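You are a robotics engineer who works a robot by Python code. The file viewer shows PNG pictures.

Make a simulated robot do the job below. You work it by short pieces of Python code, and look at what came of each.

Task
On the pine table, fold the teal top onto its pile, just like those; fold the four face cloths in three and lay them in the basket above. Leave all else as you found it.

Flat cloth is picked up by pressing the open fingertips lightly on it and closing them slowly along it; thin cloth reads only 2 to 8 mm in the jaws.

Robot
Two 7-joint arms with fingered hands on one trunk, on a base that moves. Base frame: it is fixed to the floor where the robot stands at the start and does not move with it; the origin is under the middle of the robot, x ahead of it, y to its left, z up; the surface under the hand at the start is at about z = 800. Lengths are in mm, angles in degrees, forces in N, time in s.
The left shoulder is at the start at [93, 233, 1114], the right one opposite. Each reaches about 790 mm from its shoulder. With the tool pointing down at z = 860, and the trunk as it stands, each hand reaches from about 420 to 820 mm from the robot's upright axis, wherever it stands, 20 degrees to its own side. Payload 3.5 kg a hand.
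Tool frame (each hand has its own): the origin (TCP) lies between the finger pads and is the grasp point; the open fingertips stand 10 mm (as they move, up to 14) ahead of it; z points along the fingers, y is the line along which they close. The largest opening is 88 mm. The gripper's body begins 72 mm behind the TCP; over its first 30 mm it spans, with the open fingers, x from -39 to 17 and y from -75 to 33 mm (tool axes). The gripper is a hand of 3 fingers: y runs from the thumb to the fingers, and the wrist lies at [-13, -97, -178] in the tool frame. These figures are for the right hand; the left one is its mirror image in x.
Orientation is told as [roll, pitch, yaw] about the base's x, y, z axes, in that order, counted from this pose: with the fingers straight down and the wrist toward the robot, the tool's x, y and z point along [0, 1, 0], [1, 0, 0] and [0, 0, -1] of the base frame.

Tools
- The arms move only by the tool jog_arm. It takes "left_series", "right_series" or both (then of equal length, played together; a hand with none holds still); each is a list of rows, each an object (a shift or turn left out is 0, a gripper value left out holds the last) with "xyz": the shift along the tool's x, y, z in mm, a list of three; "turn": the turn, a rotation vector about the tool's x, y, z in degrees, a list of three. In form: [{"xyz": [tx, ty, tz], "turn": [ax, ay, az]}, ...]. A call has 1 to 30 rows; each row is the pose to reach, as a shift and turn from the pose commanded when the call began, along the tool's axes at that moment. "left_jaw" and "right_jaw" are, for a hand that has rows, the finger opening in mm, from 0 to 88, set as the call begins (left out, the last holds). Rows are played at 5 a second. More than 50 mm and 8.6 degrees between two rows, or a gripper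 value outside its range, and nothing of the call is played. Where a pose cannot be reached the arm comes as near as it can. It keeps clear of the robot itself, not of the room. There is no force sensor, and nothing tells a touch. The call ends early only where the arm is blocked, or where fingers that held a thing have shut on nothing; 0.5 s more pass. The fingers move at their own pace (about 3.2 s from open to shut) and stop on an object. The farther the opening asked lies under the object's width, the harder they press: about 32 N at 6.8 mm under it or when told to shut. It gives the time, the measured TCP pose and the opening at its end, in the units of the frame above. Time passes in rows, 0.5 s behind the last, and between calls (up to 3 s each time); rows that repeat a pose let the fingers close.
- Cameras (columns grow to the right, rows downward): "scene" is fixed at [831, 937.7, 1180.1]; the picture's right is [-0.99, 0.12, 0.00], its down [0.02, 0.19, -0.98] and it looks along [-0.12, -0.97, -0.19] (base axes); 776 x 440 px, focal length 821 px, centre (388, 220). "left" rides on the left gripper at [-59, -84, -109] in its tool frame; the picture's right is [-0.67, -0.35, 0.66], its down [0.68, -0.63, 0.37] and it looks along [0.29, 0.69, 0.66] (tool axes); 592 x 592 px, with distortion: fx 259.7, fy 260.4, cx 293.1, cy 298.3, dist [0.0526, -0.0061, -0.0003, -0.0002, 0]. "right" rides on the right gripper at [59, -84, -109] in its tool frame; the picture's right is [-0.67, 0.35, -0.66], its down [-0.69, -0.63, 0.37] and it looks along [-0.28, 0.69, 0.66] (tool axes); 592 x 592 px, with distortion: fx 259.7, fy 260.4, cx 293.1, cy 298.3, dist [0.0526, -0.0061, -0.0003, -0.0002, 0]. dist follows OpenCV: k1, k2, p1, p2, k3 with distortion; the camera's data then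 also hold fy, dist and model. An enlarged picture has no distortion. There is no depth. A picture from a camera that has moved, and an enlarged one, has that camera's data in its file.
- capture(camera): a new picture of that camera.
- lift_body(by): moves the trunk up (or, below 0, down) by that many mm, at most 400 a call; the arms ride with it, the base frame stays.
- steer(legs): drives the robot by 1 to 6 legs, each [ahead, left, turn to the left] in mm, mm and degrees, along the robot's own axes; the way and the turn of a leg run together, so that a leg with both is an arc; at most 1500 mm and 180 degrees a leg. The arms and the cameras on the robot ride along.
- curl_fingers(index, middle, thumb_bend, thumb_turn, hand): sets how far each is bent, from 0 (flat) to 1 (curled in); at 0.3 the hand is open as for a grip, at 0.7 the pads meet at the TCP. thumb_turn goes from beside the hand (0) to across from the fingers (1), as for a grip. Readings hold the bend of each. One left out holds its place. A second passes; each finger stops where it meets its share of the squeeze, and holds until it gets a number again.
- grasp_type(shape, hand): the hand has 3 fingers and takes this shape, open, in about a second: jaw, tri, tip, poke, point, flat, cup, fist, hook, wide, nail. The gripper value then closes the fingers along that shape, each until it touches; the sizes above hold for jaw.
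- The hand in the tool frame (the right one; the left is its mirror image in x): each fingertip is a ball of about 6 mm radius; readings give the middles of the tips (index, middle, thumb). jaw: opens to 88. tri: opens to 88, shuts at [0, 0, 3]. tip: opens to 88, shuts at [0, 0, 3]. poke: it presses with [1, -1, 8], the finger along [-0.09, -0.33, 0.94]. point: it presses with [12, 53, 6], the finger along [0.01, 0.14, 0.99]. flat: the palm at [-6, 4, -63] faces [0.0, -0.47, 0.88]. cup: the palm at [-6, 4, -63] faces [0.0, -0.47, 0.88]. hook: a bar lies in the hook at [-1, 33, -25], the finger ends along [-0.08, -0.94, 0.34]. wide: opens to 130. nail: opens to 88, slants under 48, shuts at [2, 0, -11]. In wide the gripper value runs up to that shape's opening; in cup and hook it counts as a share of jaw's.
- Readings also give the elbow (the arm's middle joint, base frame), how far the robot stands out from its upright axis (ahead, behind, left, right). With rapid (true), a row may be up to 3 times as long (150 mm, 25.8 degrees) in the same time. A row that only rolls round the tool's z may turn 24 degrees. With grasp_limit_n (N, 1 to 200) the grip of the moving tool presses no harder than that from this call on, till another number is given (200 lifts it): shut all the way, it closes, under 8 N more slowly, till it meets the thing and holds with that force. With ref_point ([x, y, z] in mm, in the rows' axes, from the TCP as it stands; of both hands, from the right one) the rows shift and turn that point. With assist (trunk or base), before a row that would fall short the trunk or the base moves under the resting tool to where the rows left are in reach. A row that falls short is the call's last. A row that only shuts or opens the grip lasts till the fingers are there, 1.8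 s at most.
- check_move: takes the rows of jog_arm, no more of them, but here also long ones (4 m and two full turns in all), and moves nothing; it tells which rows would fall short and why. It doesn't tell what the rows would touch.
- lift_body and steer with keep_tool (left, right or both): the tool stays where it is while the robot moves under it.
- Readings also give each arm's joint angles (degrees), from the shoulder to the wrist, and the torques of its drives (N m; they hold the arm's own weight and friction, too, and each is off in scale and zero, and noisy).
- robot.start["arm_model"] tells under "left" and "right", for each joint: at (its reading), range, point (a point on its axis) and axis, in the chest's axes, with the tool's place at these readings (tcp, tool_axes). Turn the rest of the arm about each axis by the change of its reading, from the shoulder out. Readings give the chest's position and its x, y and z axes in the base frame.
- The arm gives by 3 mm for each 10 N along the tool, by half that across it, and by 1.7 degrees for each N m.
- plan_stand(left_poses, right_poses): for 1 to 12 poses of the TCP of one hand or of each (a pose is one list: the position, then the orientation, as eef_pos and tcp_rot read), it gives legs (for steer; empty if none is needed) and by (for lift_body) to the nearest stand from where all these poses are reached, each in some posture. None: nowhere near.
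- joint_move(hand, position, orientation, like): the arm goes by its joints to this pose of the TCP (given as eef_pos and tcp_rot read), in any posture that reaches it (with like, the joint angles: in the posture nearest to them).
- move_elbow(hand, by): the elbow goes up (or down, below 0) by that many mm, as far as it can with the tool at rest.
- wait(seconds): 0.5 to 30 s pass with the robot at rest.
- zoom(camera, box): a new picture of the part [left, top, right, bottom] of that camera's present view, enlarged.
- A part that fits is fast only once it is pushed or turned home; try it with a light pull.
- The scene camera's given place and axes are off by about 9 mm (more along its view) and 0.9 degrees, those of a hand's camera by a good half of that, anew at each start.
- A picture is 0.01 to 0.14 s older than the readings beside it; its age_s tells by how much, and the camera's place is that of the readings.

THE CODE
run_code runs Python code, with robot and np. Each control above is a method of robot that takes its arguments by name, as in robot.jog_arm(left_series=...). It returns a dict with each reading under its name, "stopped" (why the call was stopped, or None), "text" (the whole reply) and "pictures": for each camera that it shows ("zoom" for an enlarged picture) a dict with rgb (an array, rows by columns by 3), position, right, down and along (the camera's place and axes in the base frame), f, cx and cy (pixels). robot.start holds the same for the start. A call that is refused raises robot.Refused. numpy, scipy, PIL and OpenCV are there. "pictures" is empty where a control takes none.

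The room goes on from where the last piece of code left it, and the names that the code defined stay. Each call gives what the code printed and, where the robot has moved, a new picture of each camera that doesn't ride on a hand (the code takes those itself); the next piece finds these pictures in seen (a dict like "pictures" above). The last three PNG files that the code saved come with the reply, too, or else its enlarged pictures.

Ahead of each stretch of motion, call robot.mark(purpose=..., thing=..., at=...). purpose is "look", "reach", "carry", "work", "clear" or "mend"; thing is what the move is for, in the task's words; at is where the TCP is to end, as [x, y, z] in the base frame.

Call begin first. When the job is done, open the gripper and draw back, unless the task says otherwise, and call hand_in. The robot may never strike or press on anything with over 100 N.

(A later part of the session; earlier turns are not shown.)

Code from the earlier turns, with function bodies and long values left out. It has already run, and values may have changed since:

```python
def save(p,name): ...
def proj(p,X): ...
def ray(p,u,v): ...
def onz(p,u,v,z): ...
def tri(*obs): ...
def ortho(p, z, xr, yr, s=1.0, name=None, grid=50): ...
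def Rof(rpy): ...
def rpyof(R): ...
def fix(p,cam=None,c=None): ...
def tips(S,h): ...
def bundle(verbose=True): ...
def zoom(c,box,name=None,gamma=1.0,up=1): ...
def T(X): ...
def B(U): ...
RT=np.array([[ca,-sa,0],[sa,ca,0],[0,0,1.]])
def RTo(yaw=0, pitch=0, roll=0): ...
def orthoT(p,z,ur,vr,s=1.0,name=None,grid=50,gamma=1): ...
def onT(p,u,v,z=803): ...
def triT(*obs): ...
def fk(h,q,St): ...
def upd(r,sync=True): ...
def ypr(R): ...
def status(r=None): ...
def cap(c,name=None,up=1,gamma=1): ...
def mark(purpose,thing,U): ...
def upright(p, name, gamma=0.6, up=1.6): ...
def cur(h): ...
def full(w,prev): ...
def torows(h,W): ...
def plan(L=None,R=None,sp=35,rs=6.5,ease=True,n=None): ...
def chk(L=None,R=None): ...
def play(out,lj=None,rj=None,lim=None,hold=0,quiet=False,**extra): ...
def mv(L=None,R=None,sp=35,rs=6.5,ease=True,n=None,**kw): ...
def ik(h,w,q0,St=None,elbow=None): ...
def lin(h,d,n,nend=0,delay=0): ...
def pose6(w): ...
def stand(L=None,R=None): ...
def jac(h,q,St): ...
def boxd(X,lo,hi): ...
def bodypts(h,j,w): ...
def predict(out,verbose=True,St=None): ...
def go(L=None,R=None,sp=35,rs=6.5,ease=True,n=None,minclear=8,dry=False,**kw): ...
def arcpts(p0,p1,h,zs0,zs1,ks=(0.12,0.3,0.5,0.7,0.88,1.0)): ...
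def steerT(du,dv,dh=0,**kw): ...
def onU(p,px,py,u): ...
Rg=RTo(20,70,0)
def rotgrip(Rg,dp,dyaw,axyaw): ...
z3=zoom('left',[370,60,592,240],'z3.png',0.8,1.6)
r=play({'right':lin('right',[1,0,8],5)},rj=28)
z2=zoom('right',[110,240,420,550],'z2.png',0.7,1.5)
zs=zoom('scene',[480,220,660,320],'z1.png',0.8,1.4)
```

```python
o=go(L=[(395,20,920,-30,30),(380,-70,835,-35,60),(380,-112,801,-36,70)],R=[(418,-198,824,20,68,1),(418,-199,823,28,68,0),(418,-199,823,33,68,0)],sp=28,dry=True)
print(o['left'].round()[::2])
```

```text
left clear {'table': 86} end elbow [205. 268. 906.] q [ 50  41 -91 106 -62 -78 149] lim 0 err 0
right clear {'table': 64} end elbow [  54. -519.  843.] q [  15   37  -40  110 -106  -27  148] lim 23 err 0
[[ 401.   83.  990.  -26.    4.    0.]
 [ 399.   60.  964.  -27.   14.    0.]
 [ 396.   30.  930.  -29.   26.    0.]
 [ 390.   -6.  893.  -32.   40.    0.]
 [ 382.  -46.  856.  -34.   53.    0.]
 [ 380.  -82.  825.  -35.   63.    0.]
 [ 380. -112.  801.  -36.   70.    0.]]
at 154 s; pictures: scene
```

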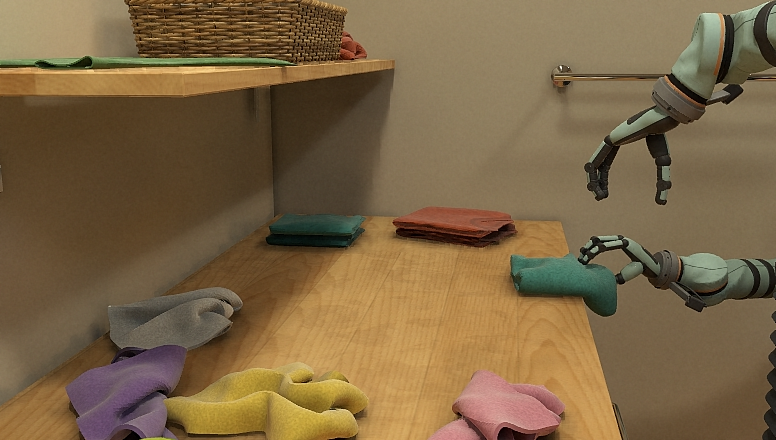

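```python
mark('mend','teal top: left hand to the fold end',[380,-112,801])
r=play(o,lj=88)
pl=cap('left','l.png',1.3);pr=cap('right','r.png',1.3)
zs=zoom('scene',[480,220,680,335],'z1.png',0.8,1.4)
print([T(t) for t in tips(r,'left')],[T(t) for t in tips(r,'right')])
```

```text
t 157.1 stopped None base [ -64. -116.] -0.2 chest [ -31.6 -117.4 1100. ] bow 11.6 travel [-180.0, 275.0] out [510.0, 260.0, 430.0, 480.0]
  left [ 379.8 -113.7  801.4] [-36.3  70.3   0.3] w 81.2 elbow [249.2 246.  941. ] q [  62   39 -106  106  -48  -95  157]
  right [ 418.1 -200.4  822.3] [32.4 67.9  0.4] w 27.8 elbow [  50.8 -518.8  841. ] q [  14   37  -39  110 -106  -26  147]
[array([ 391.8, -129.1,  846.8]), array([ 400.8, -117.5,  846.8]), array([ 366.6, -104.2,  754.2])] [array([ 424.4, -190.3,  840.2]), array([ 431.1, -202.6,  839.4]), array([ 414.3, -203.3,  801.6])]
at 158 s; pictures: scene, l.png, r.png, z1.png
```

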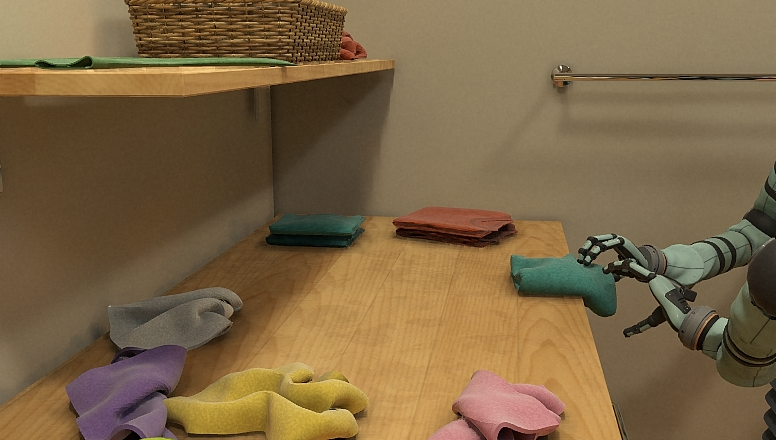

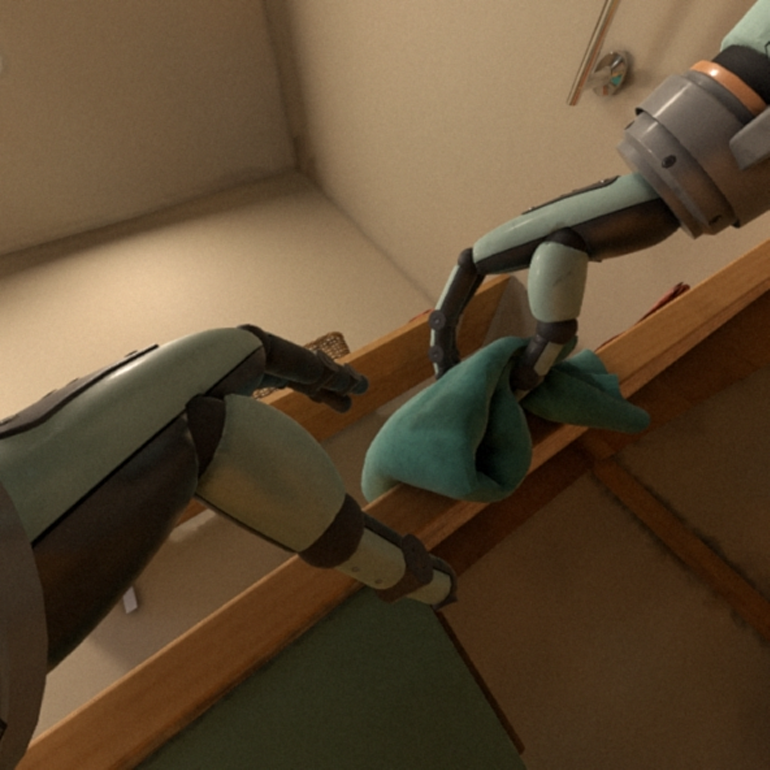

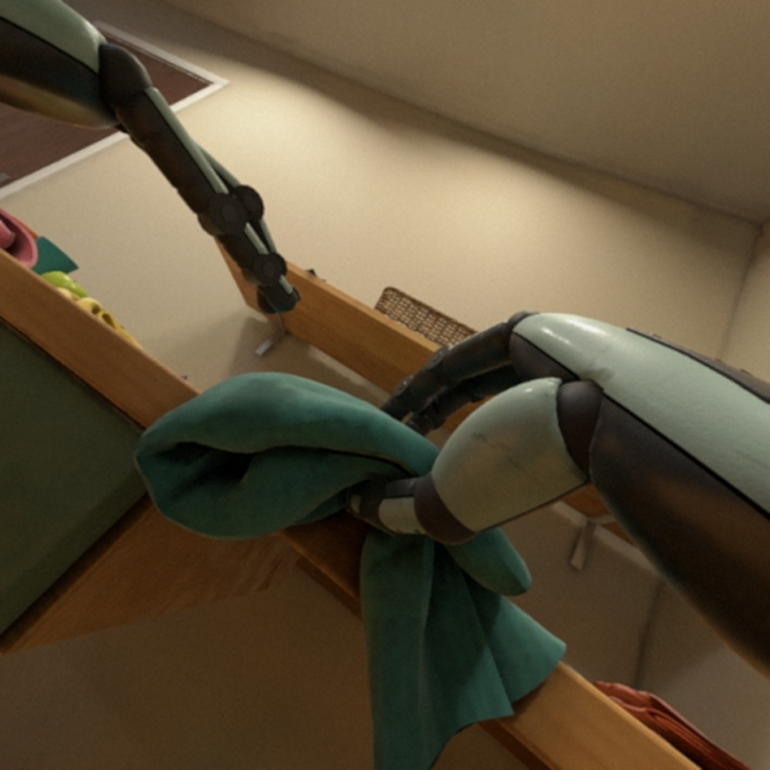

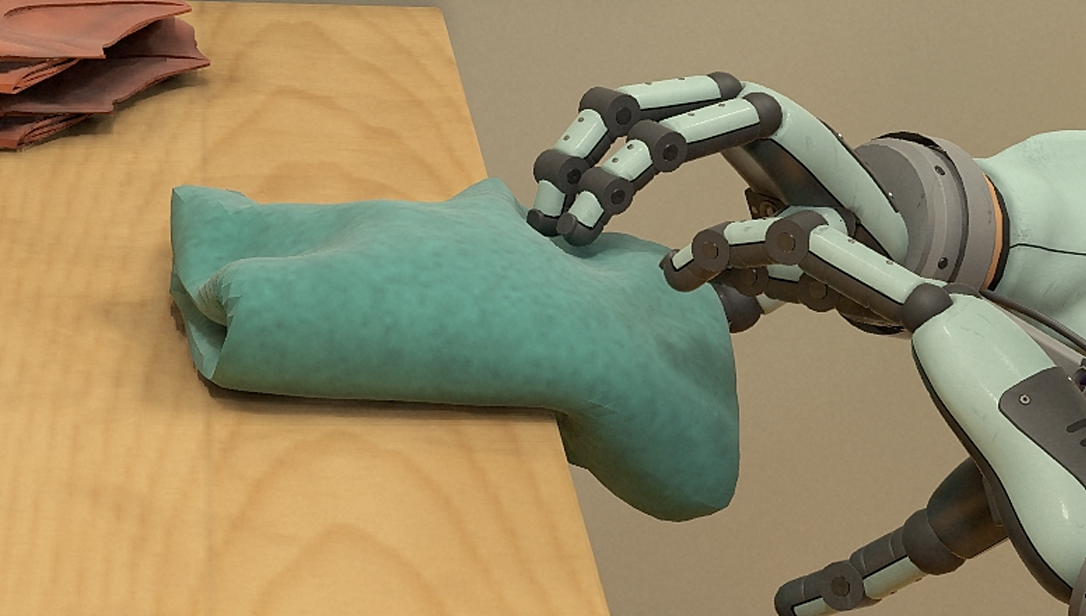

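```python
mark('mend','teal top: grip the fold end',[421,-152,816])
go(L=[(402,-135,800,-36,70),(425,-153,800,-36,70)],sp=12,quiet=True)
r=play({'left':lin('left',[-4,1,16],12,5)},lj=0,lim=25)
pl=cap('left','l.png',1.3);pr=cap('right','r.png',1.3)
zs=zoom('scene',[480,220,680,335],'z1.png',0.8,1.4)
print([T(t) for t in tips(r,'left')],[T(t) for t in tips(r,'right')])
```

```text
left clear {'table': 46} end elbow [267. 206. 941.] q [  66   32 -104   96  -45  -89  158] lim 13 err 0
t 163.6 stopped None base [ -64. -116.] -0.2 chest [ -31.8 -117.5 1100.3] bow 11.6 travel [-180.0, 275.0] out [510.0, 260.0, 400.0, 480.0]
  left [ 421.2 -152.4  816. ] [-36.4  70.1   0.5] w 25.2 elbow [268.4 213.9 948. ] q [  66   34 -103  100  -44  -89  155]
  right [ 418.1 -200.1  822.5] [32.4 67.9  0.4] w 27.8 elbow [  50.8 -518.8  841. ] q [  14   37  -39  110 -106  -26  147]
[array([ 433.6, -168.7,  858.8]), array([ 433.3, -149.7,  821.9]), array([ 420.6, -151.3,  803.2])] [array([ 424.4, -190. ,  840.4]), array([ 431.1, -202.3,  839.6]), array([ 414.3, -202.9,  801.8])]
at 164 s; pictures: scene, l.png, r.png, z1.png
```

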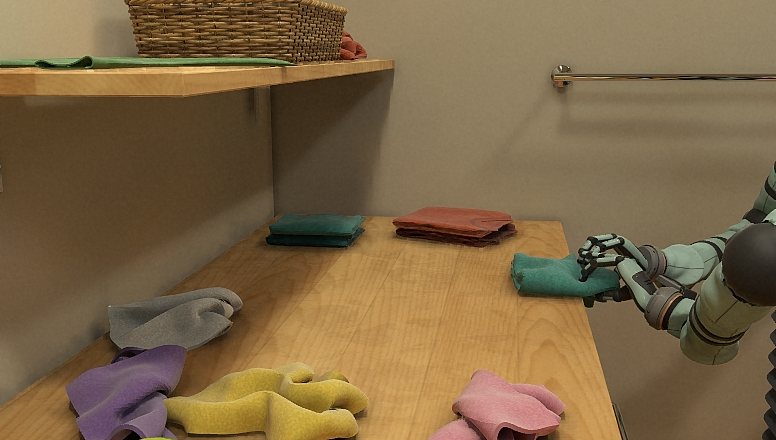

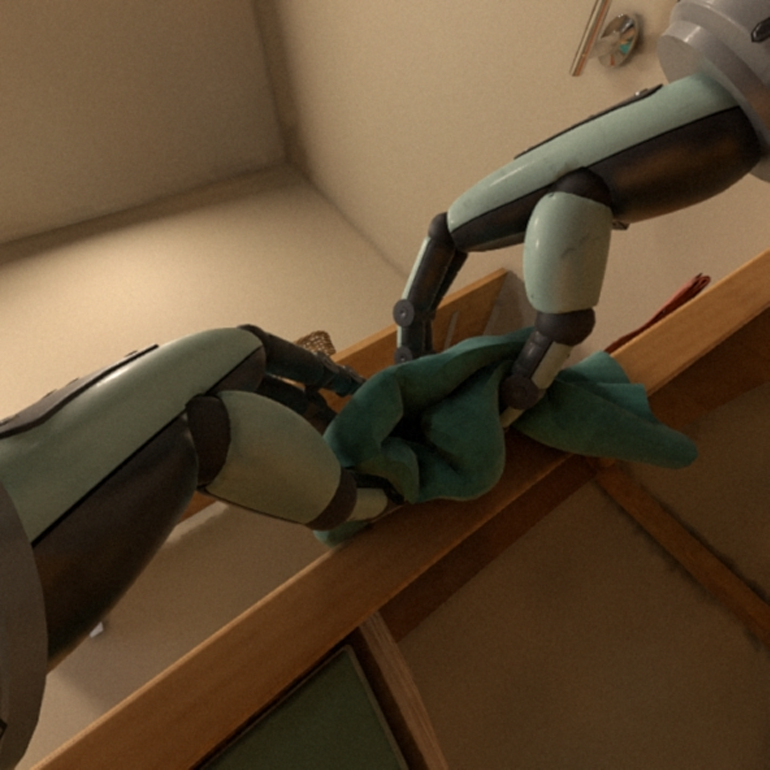

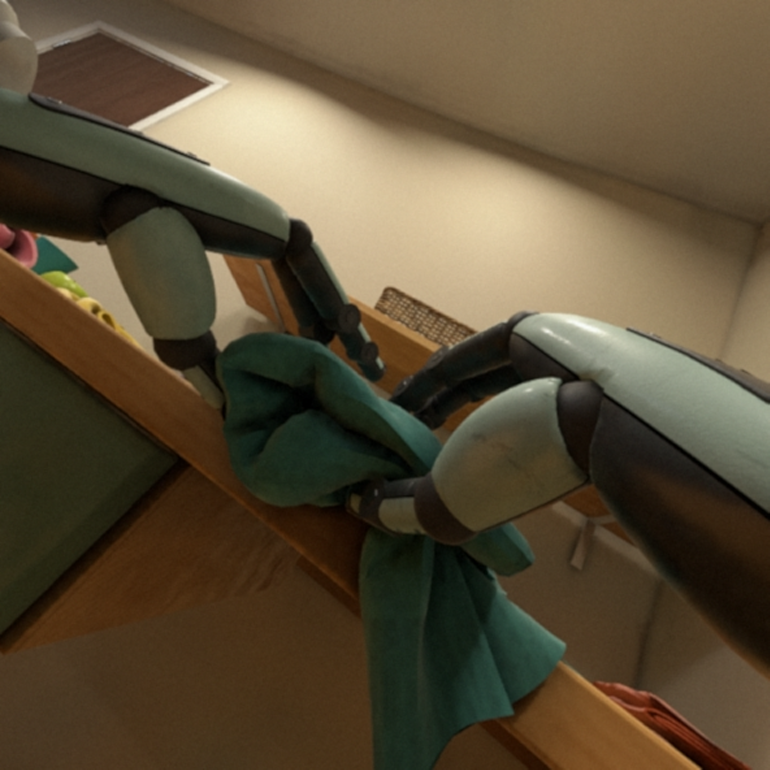

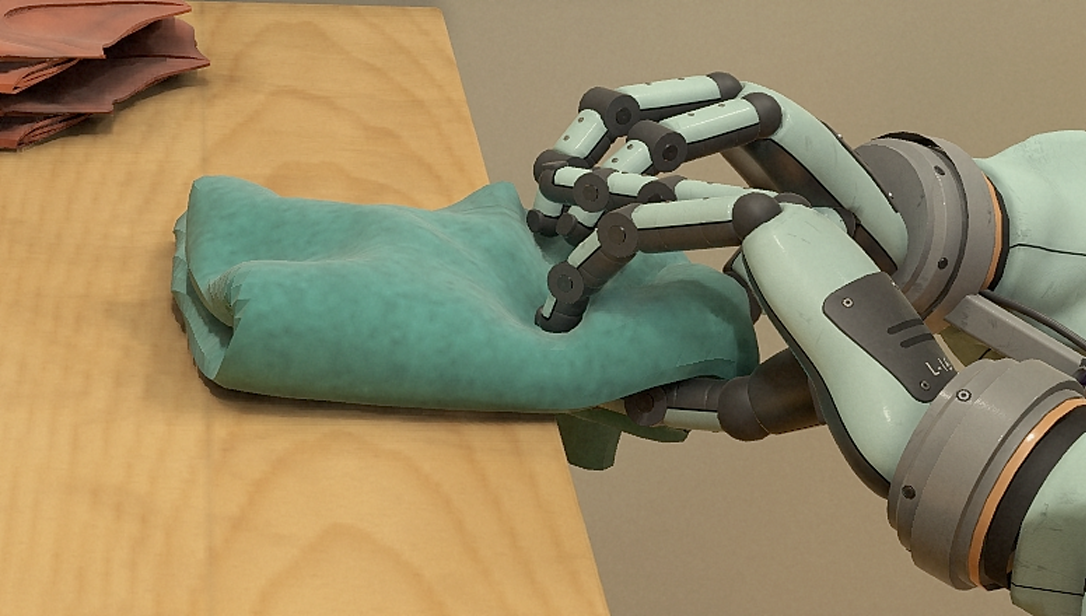

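```python
mark('mend','teal top: regrip near the hem end',[420,-248,818])
o=plan(R=[(419,-225,823,22,68,0),(420,-249,824,10,68,0)],sp=7)
o['left']=np.array([cur('left')]*len(o['right']))
predict(o)
r=play(o,rj=36)
pl=cap('left','l.png',1.3);pr=cap('right','r.png',1.3)
zs=zoom('scene',[480,220,680,335],'z1.png',0.8,1.4)
print([T(t) for t in tips(r,'left')],[T(t) for t in tips(r,'right')],r['left_bend'])
```

```text
right clear {'table': 65} end elbow [ -23. -443.  805.] q [  1  19 -27 113 -98 -28 120] lim 26 err 0
left clear {'table': 55} end elbow [268. 213. 948.] q [  66   34 -103  100  -44  -89  156] lim 16 err 0
t 165.7 stopped None base [ -64. -116.] -0.2 chest [ -32.  -117.  1100.2] bow 11.6 travel [-180.0, 275.0] out [510.0, 260.0, 400.0, 390.0]
  left [ 421.  -152.5  816.7] [-36.6  70.1   0.6] w 0.0 elbow [268.3 213.8 949. ] q [  66   34 -103  100  -44  -89  155]
  right [ 419.5 -249.9  823.7] [ 9.9 68.   0.3] w 34.8 elbow [ -26.9 -442.5  805. ] q [  0  19 -27 114 -99 -27 120]
[array([ 429.1, -163.6,  839.5]), array([ 436.6, -150.2,  824.9]), array([ 419.8, -158.4,  823.4])] [array([ 430.5, -242.8,  843.7]), array([ 432.8, -256.5,  844.6]), array([ 413.5, -250.5,  799.2])] [0.51, 0.61, 0.7, 1.0]
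at 167 s; pictures: scene, l.png, r.png, z1.png
```

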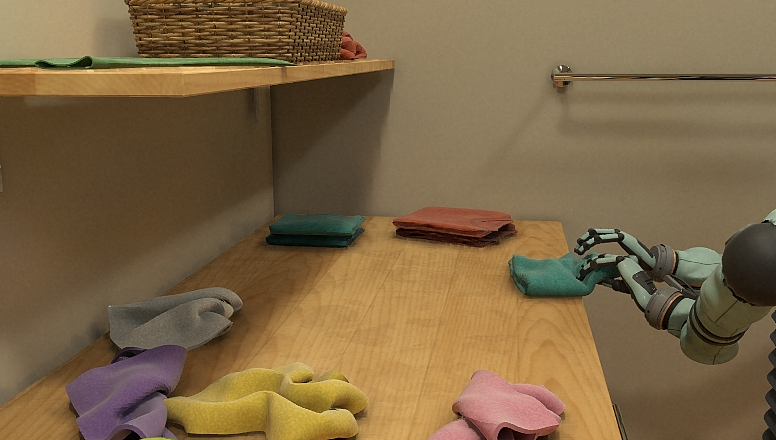

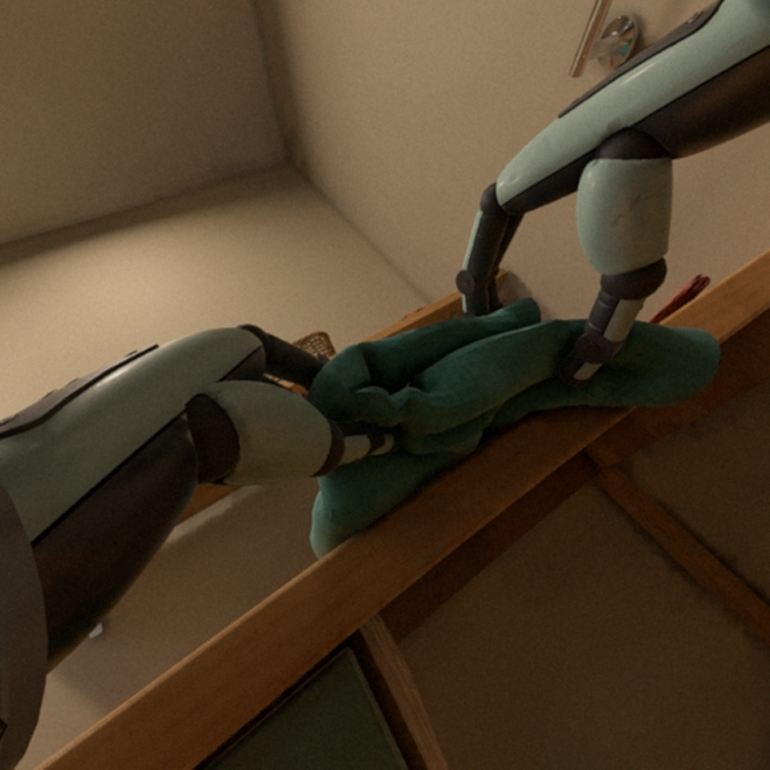

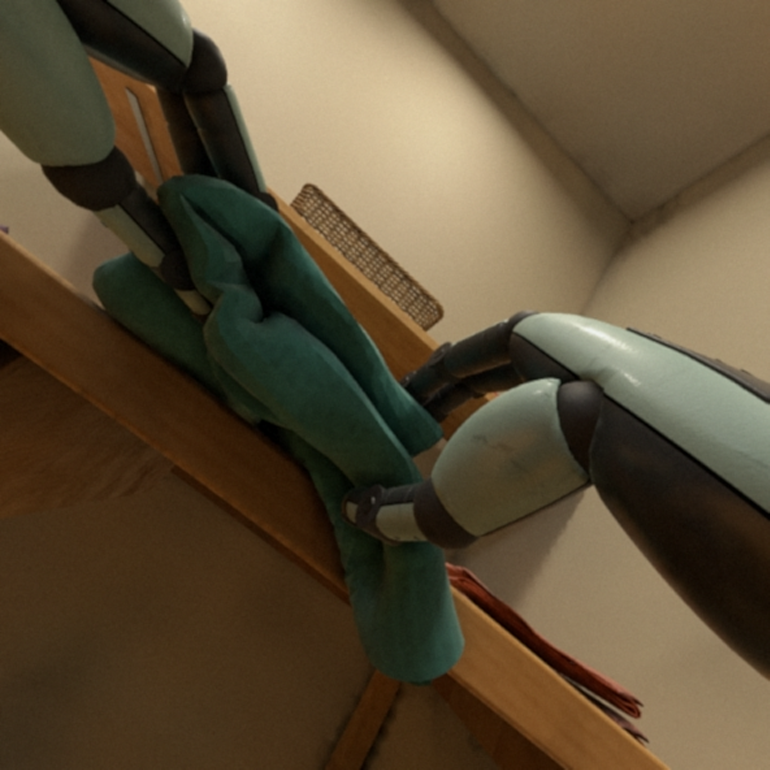

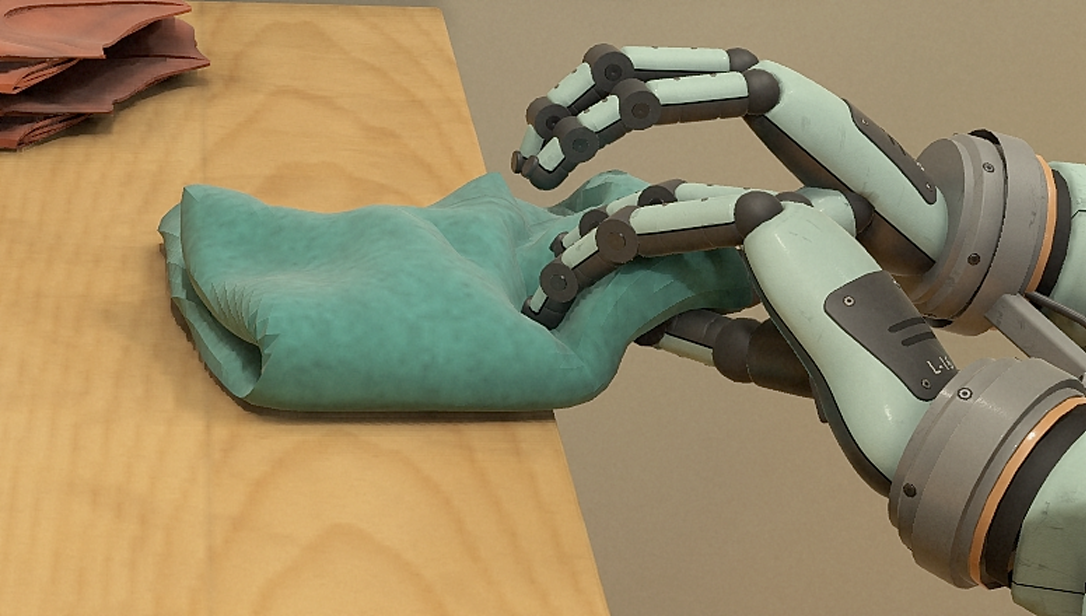

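```python
print('shoulder corner',triT((pl,538/1.3,305/1.3),(pr,442/1.3,437/1.3)))
print('hem corner',triT((pl,715/1.3,365/1.3),(pr,435/1.3,675/1.3)))
z2=zoom('right',[230,240,400,480],'z2.png',0.6,1.5)
z3=zoom('left',[300,170,570,350],'z3.png',0.6,1.5)
```

```text
shoulder corner (array([ 403.4, -261.4,  837.2]), [2.5, 2.5])
hem corner (array([ 421.2, -317.7,  767.9]), [2.7, 2.7])
at 170 s; pictures: z2.png, z3.png
```

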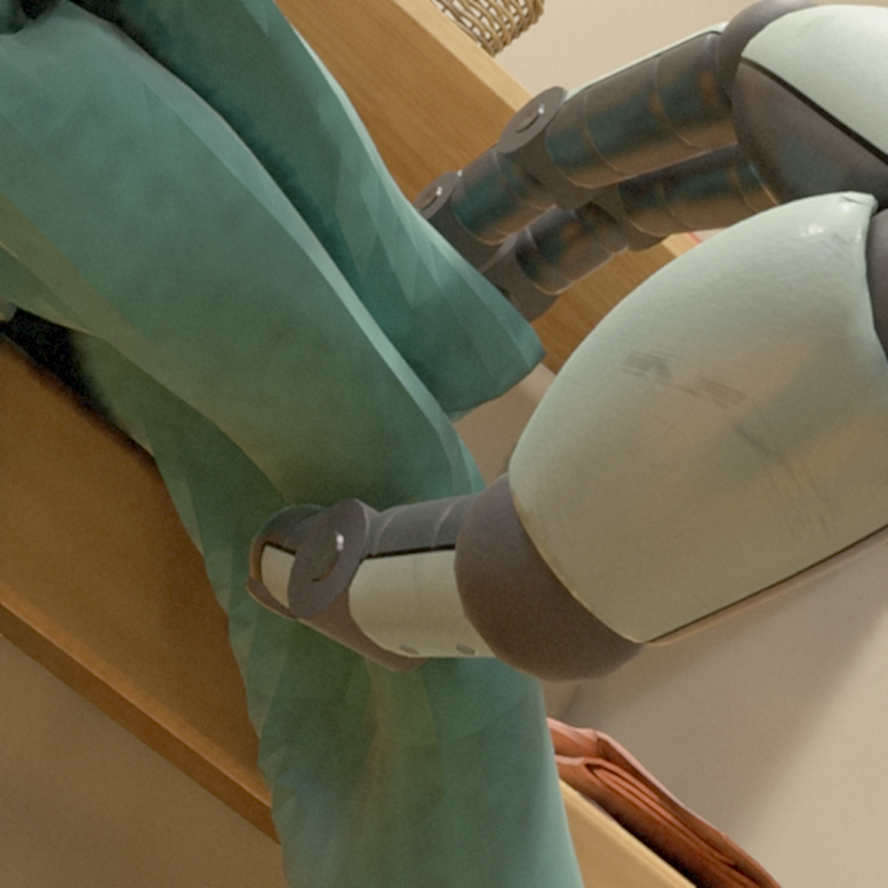

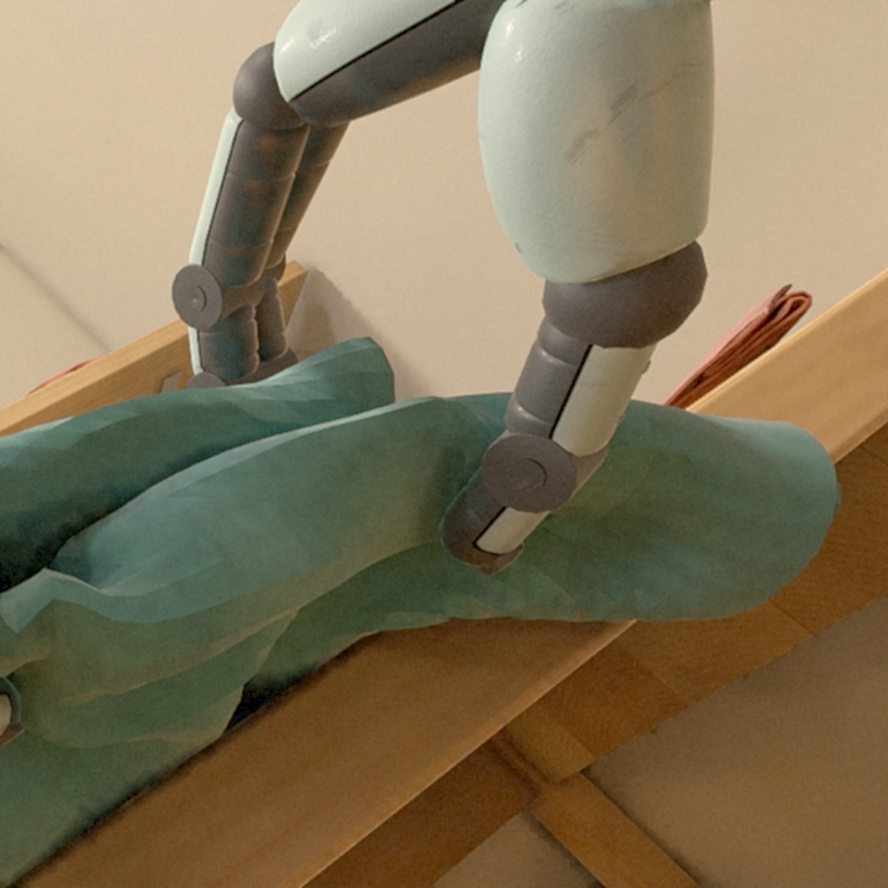

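```python
o={'right':lin('right',[1,-4,-2,-3],6,5)};o['left']=np.array([cur('left')]*11)
r=play(o,rj=0,lim=25)
print([T(t) for t in tips(r,'left')],[T(t) for t in tips(r,'right')],r['left_bend'],r['right_bend'])
pl=cap('left','l.png',1.3);pr=cap('right','r.png',1.3)
zs=zoom('scene',[480,220,680,335],'z1.png',0.8,1.4)
```

```text
t 175.7 stopped None base [ -64. -116.] -0.2 chest [ -32.1 -117.1 1100.2] bow 11.6 travel [-180.0, 275.0] out [510.0, 260.0, 400.0, 380.0]
  left [ 420.8 -152.8  816.4] [-36.7  70.1   0.7] w 0.0 elbow [268.3 213.8 948. ] q [  66   34 -103  100  -44  -89  155]
  right [ 420.5 -253.4  822.1] [ 6.4 68.   0.9] w 0.0 elbow [ -30.1 -431.   802. ] q [  0  17 -26 114 -98 -28 118]
[array([ 428.9, -163.9,  839.2]), array([ 436.4, -150.5,  824.6]), array([ 419.5, -158.6,  823.1])] [array([ 424.7, -246.7,  825.9]), array([ 427.6, -261.2,  826. ]), array([ 420.7, -252.7,  811.7])] [0.51, 0.61, 0.7, 1.0] [0.66, 0.69, 0.7, 1.0]
at 177 s; pictures: scene, l.png, r.png, z1.png
```

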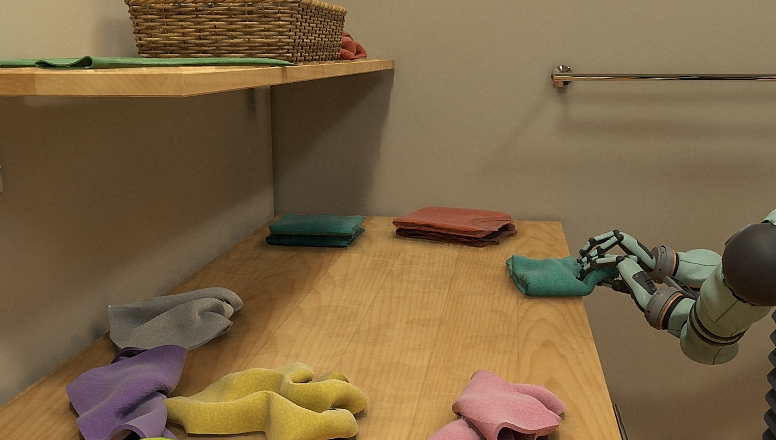

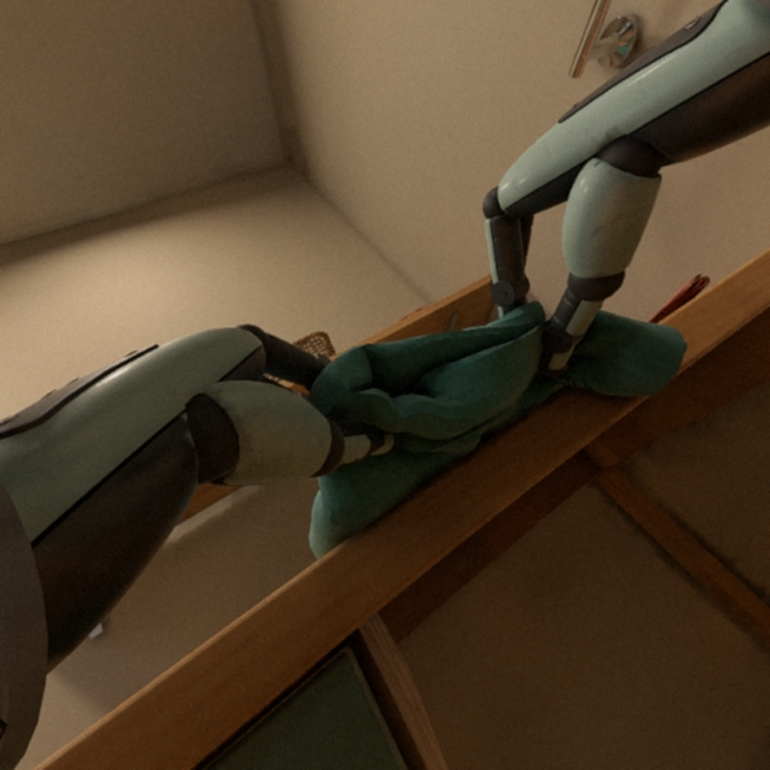

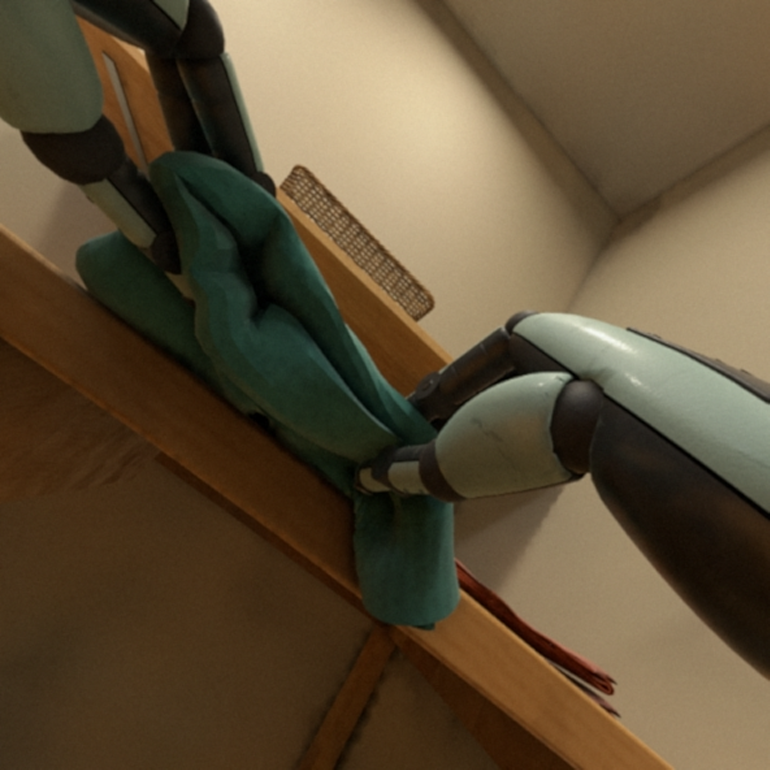

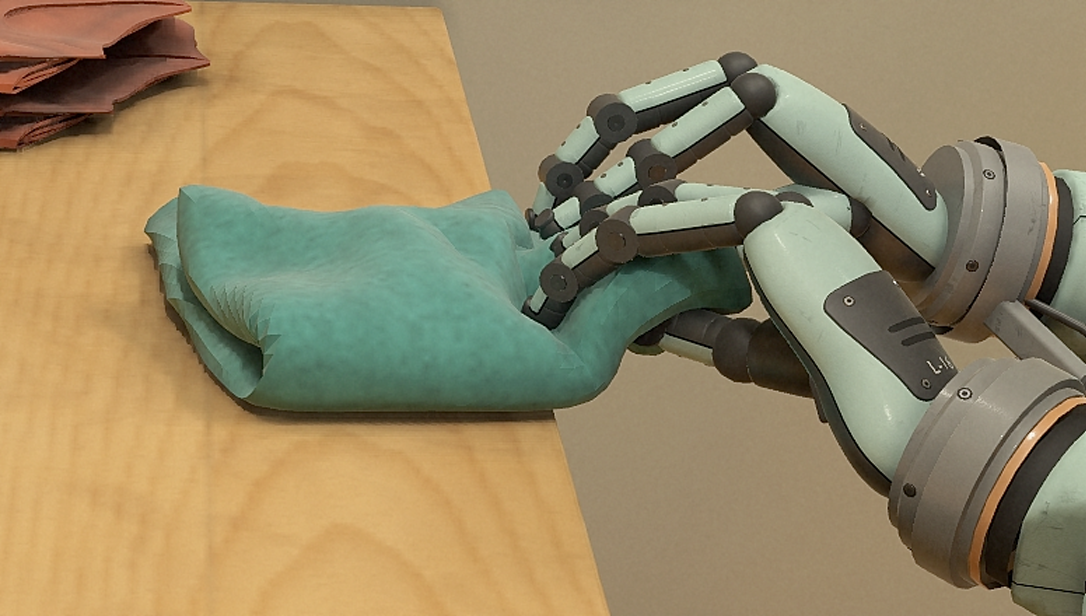

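```python
mark('carry','teal top: lift with both hands',[560,-260,990])
o=go(L=[(448,-153,865,-37,66),(505,-158,935,-37,62),(567,-170,990,-36,60)],R=[(445,-254,868,5,64),(496,-260,937,2,59),(552,-272,990,0,56)],sp=20,dry=True)
r=play(o)
pl=cap('left','l.png',1.3);pr=cap('right','r.png',1.3)
zs=zoom('scene',[420,110,680,300],'z1.png',0.8,1.4)
```

```text
left clear {'table': 57} end elbow [ 317.  205. 1112.] q [ 97  42 -97  98 -19 -58 146] lim 17 err 0
right clear {'table': 76} end elbow [ 161. -415.  836.] q [ 35  17 -14 118  -6 -60  52] lim 20 err 0
t 180.2 stopped None base [ -64. -116.] -0.2 chest [ -30.3 -117.3 1099.8] bow 11.7 travel [-180.0, 275.0] out [650.0, 260.0, 390.0, 380.0]
  left [ 566.7 -170.9  990.6] [-36.8  60.3   0.8] w 0.0 elbow [ 317.5  204.4 1117. ] q [ 98  43 -97  99 -18 -59 146]
  right [ 551.8 -272.9  990.2] [-0.1 55.8  0.2] w 0.0 elbow [ 164.4 -425.8  840. ] q [ 35  19 -15 119  -5 -63  55]
at 181 s; pictures: scene, l.png, r.png, z1.png
```

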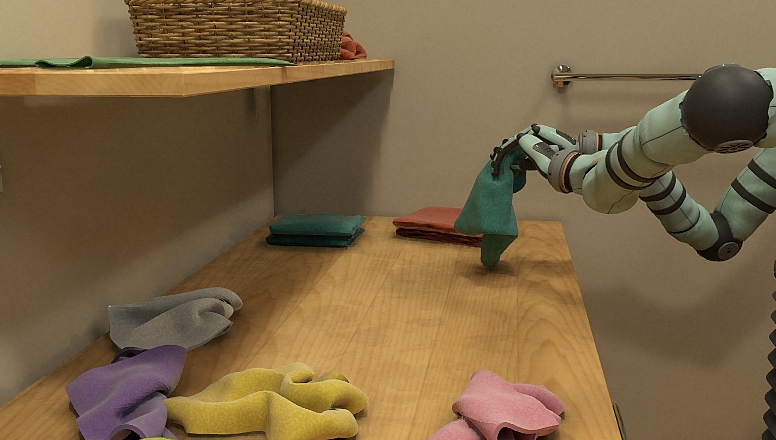

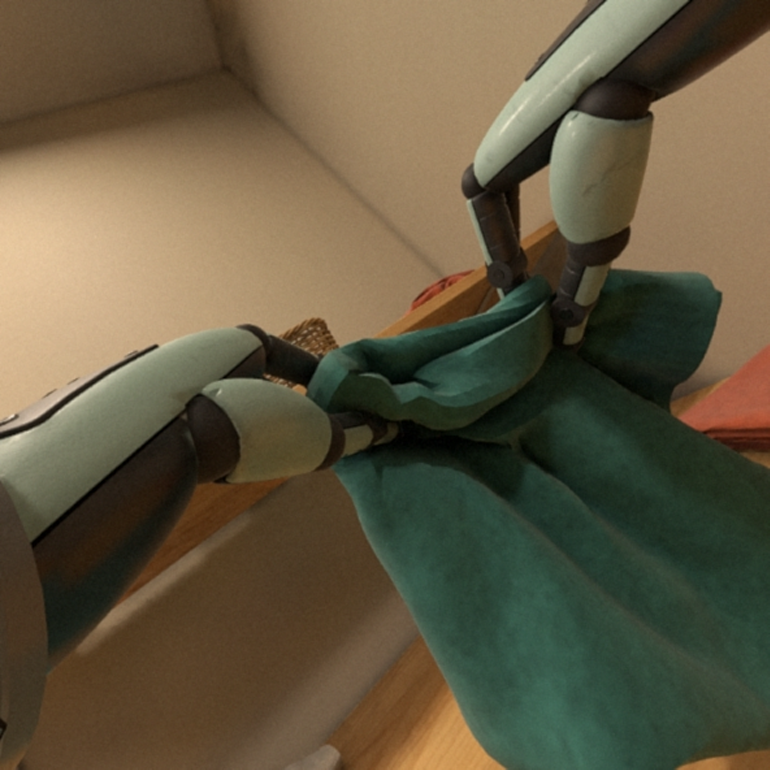

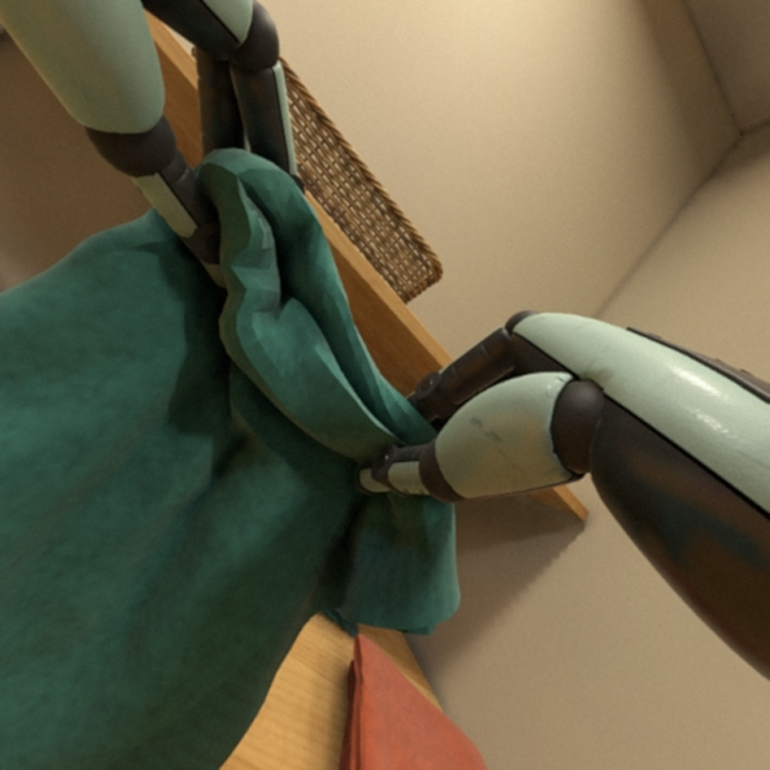

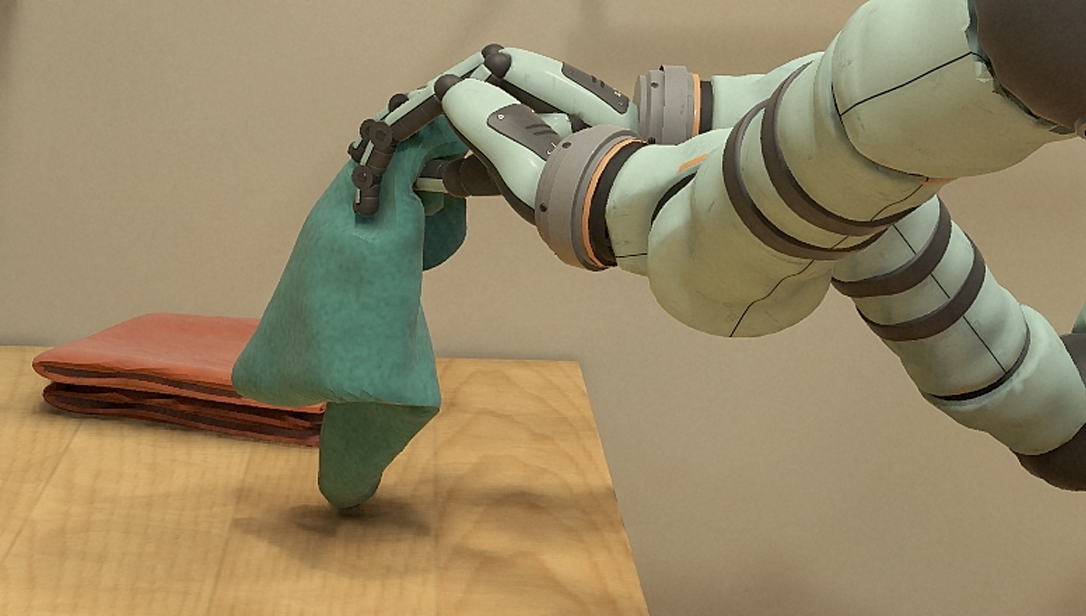

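```python
zs=zoom('scene',[430,170,560,280],'z1.png',0.6,1.8)
for uv in ((490,268),(517,235),(455,228)):
    f=fix(cap('scene'));d=ray(f,*uv)@RT;o_=f['position']@RT
    print(uv,[(o_+d*(vv-o_[1])/d[1]).round() for vv in (-130,-200,-250,-300)])
```

```text
(490, 268) [array([ 577., -130.,  841.]), array([ 579., -200.,  822.]), array([ 580., -250.,  809.]), array([ 581., -300.,  796.])]
(517, 235) [array([ 537., -130.,  896.]), array([ 536., -200.,  880.]), array([ 536., -250.,  869.]), array([ 535., -300.,  858.])]
(455, 228) [array([ 634., -130.,  904.]), array([ 639., -200.,  889.]), array([ 642., -250.,  878.]), array([ 645., -300.,  867.])]
at 181 s; pictures: z1.png
```

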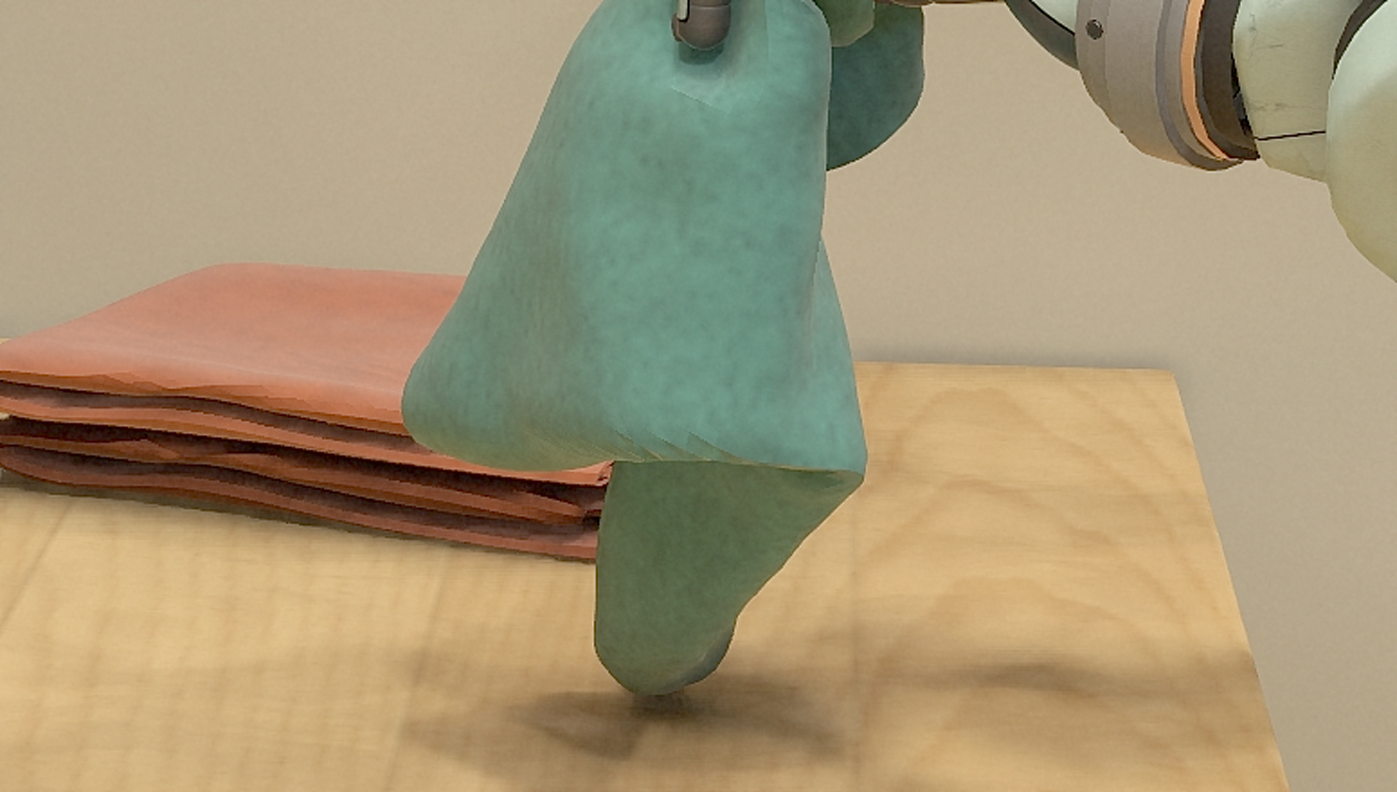

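```python
mark('mend','teal top: lay it back on the table',[595,-265,830])
r=steerT(170,0,0)
o=go(L=[(735,-166,955,-36,56),(690,-163,900,-36,50),(640,-160,858,-36,46),(602,-158,832,-36,44)],R=[(720,-268,955,0,52),(675,-265,900,0,47),(625,-262,858,0,43),(587,-260,832,0,41)],sp=16,dry=True)
```

```text
t 183.4 stopped None base [ 103.6 -116.7] 0.5 chest [ 137.5 -116.8 1099.8] bow 11.7 travel [-180.0, 275.0] out [650.0, 250.0, 390.0, 380.0]
  left [ 734.4 -170.7  990.4] [-36.5  59.9   0.3] w 0.0 elbow [ 485.1  205.4 1118. ] q [ 98  43 -97  99 -18 -59 146]
  right [ 719.4 -272.3  990.3] [ 0.  55.8  0.2] w 0.0 elbow [ 332.3 -425.8  840. ] q [ 35  19 -15 119  -5 -63  55]
left clear {'table': 29} end elbow [ 477.  211. 1039.] q [  84   39 -105  114   -8  -76  138] lim 26 err 0
right clear {'table': 34} end elbow [ 178. -428.  799.] q [  7  17 -27 129 -17 -61  59] lim 14 err 0
at 184 s; pictures: scene
```

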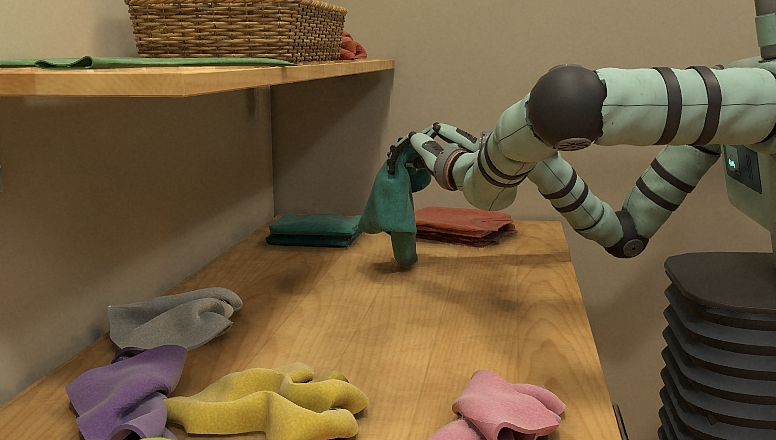

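```python
r=go(L=[(718,-170,965,-36,56),(678,-165,905,-36,50),(635,-148,860,-36,46),(600,-128,832,-36,44)],R=[(703,-272,965,0,52),(663,-267,905,0,47),(620,-250,860,0,43),(585,-230,832,0,41)],sp=16)
pl=cap('left','l.png',1.3);pr=cap('right','r.png',1.3)
zs=zoom('scene',[340,200,560,320],'z1.png',0.8,1.4)
```

```text
left clear {'table': 29} end elbow [ 469.  237. 1047.] q [  84   44 -106  118  -12  -75  140] lim 26 err 0
right clear {'table': 37} end elbow [ 184. -405.  794.] q [  8  12 -30 128 -21 -64  60] lim 16 err 0
t 190.4 stopped None base [ 103.5 -116.6] 0.5 chest [ 136.2 -116.6 1100. ] bow 11.6 travel [-180.0, 275.0] out [520.0, 250.0, 430.0, 350.0]
  left [ 599.7 -127.9  832.7] [-36.   44.1   0.2] w 0.0 elbow [ 467.   237.8 1048. ] q [  84   44 -106  118  -12  -75  140]
  right [ 585.  -229.7  832.1] [-0.3 41.2  0.2] w 0.0 elbow [ 179.4 -401.   794. ] q [  8  12 -30 128 -22 -63  59]
at 191 s; pictures: scene, l.png, r.png, z1.png
```

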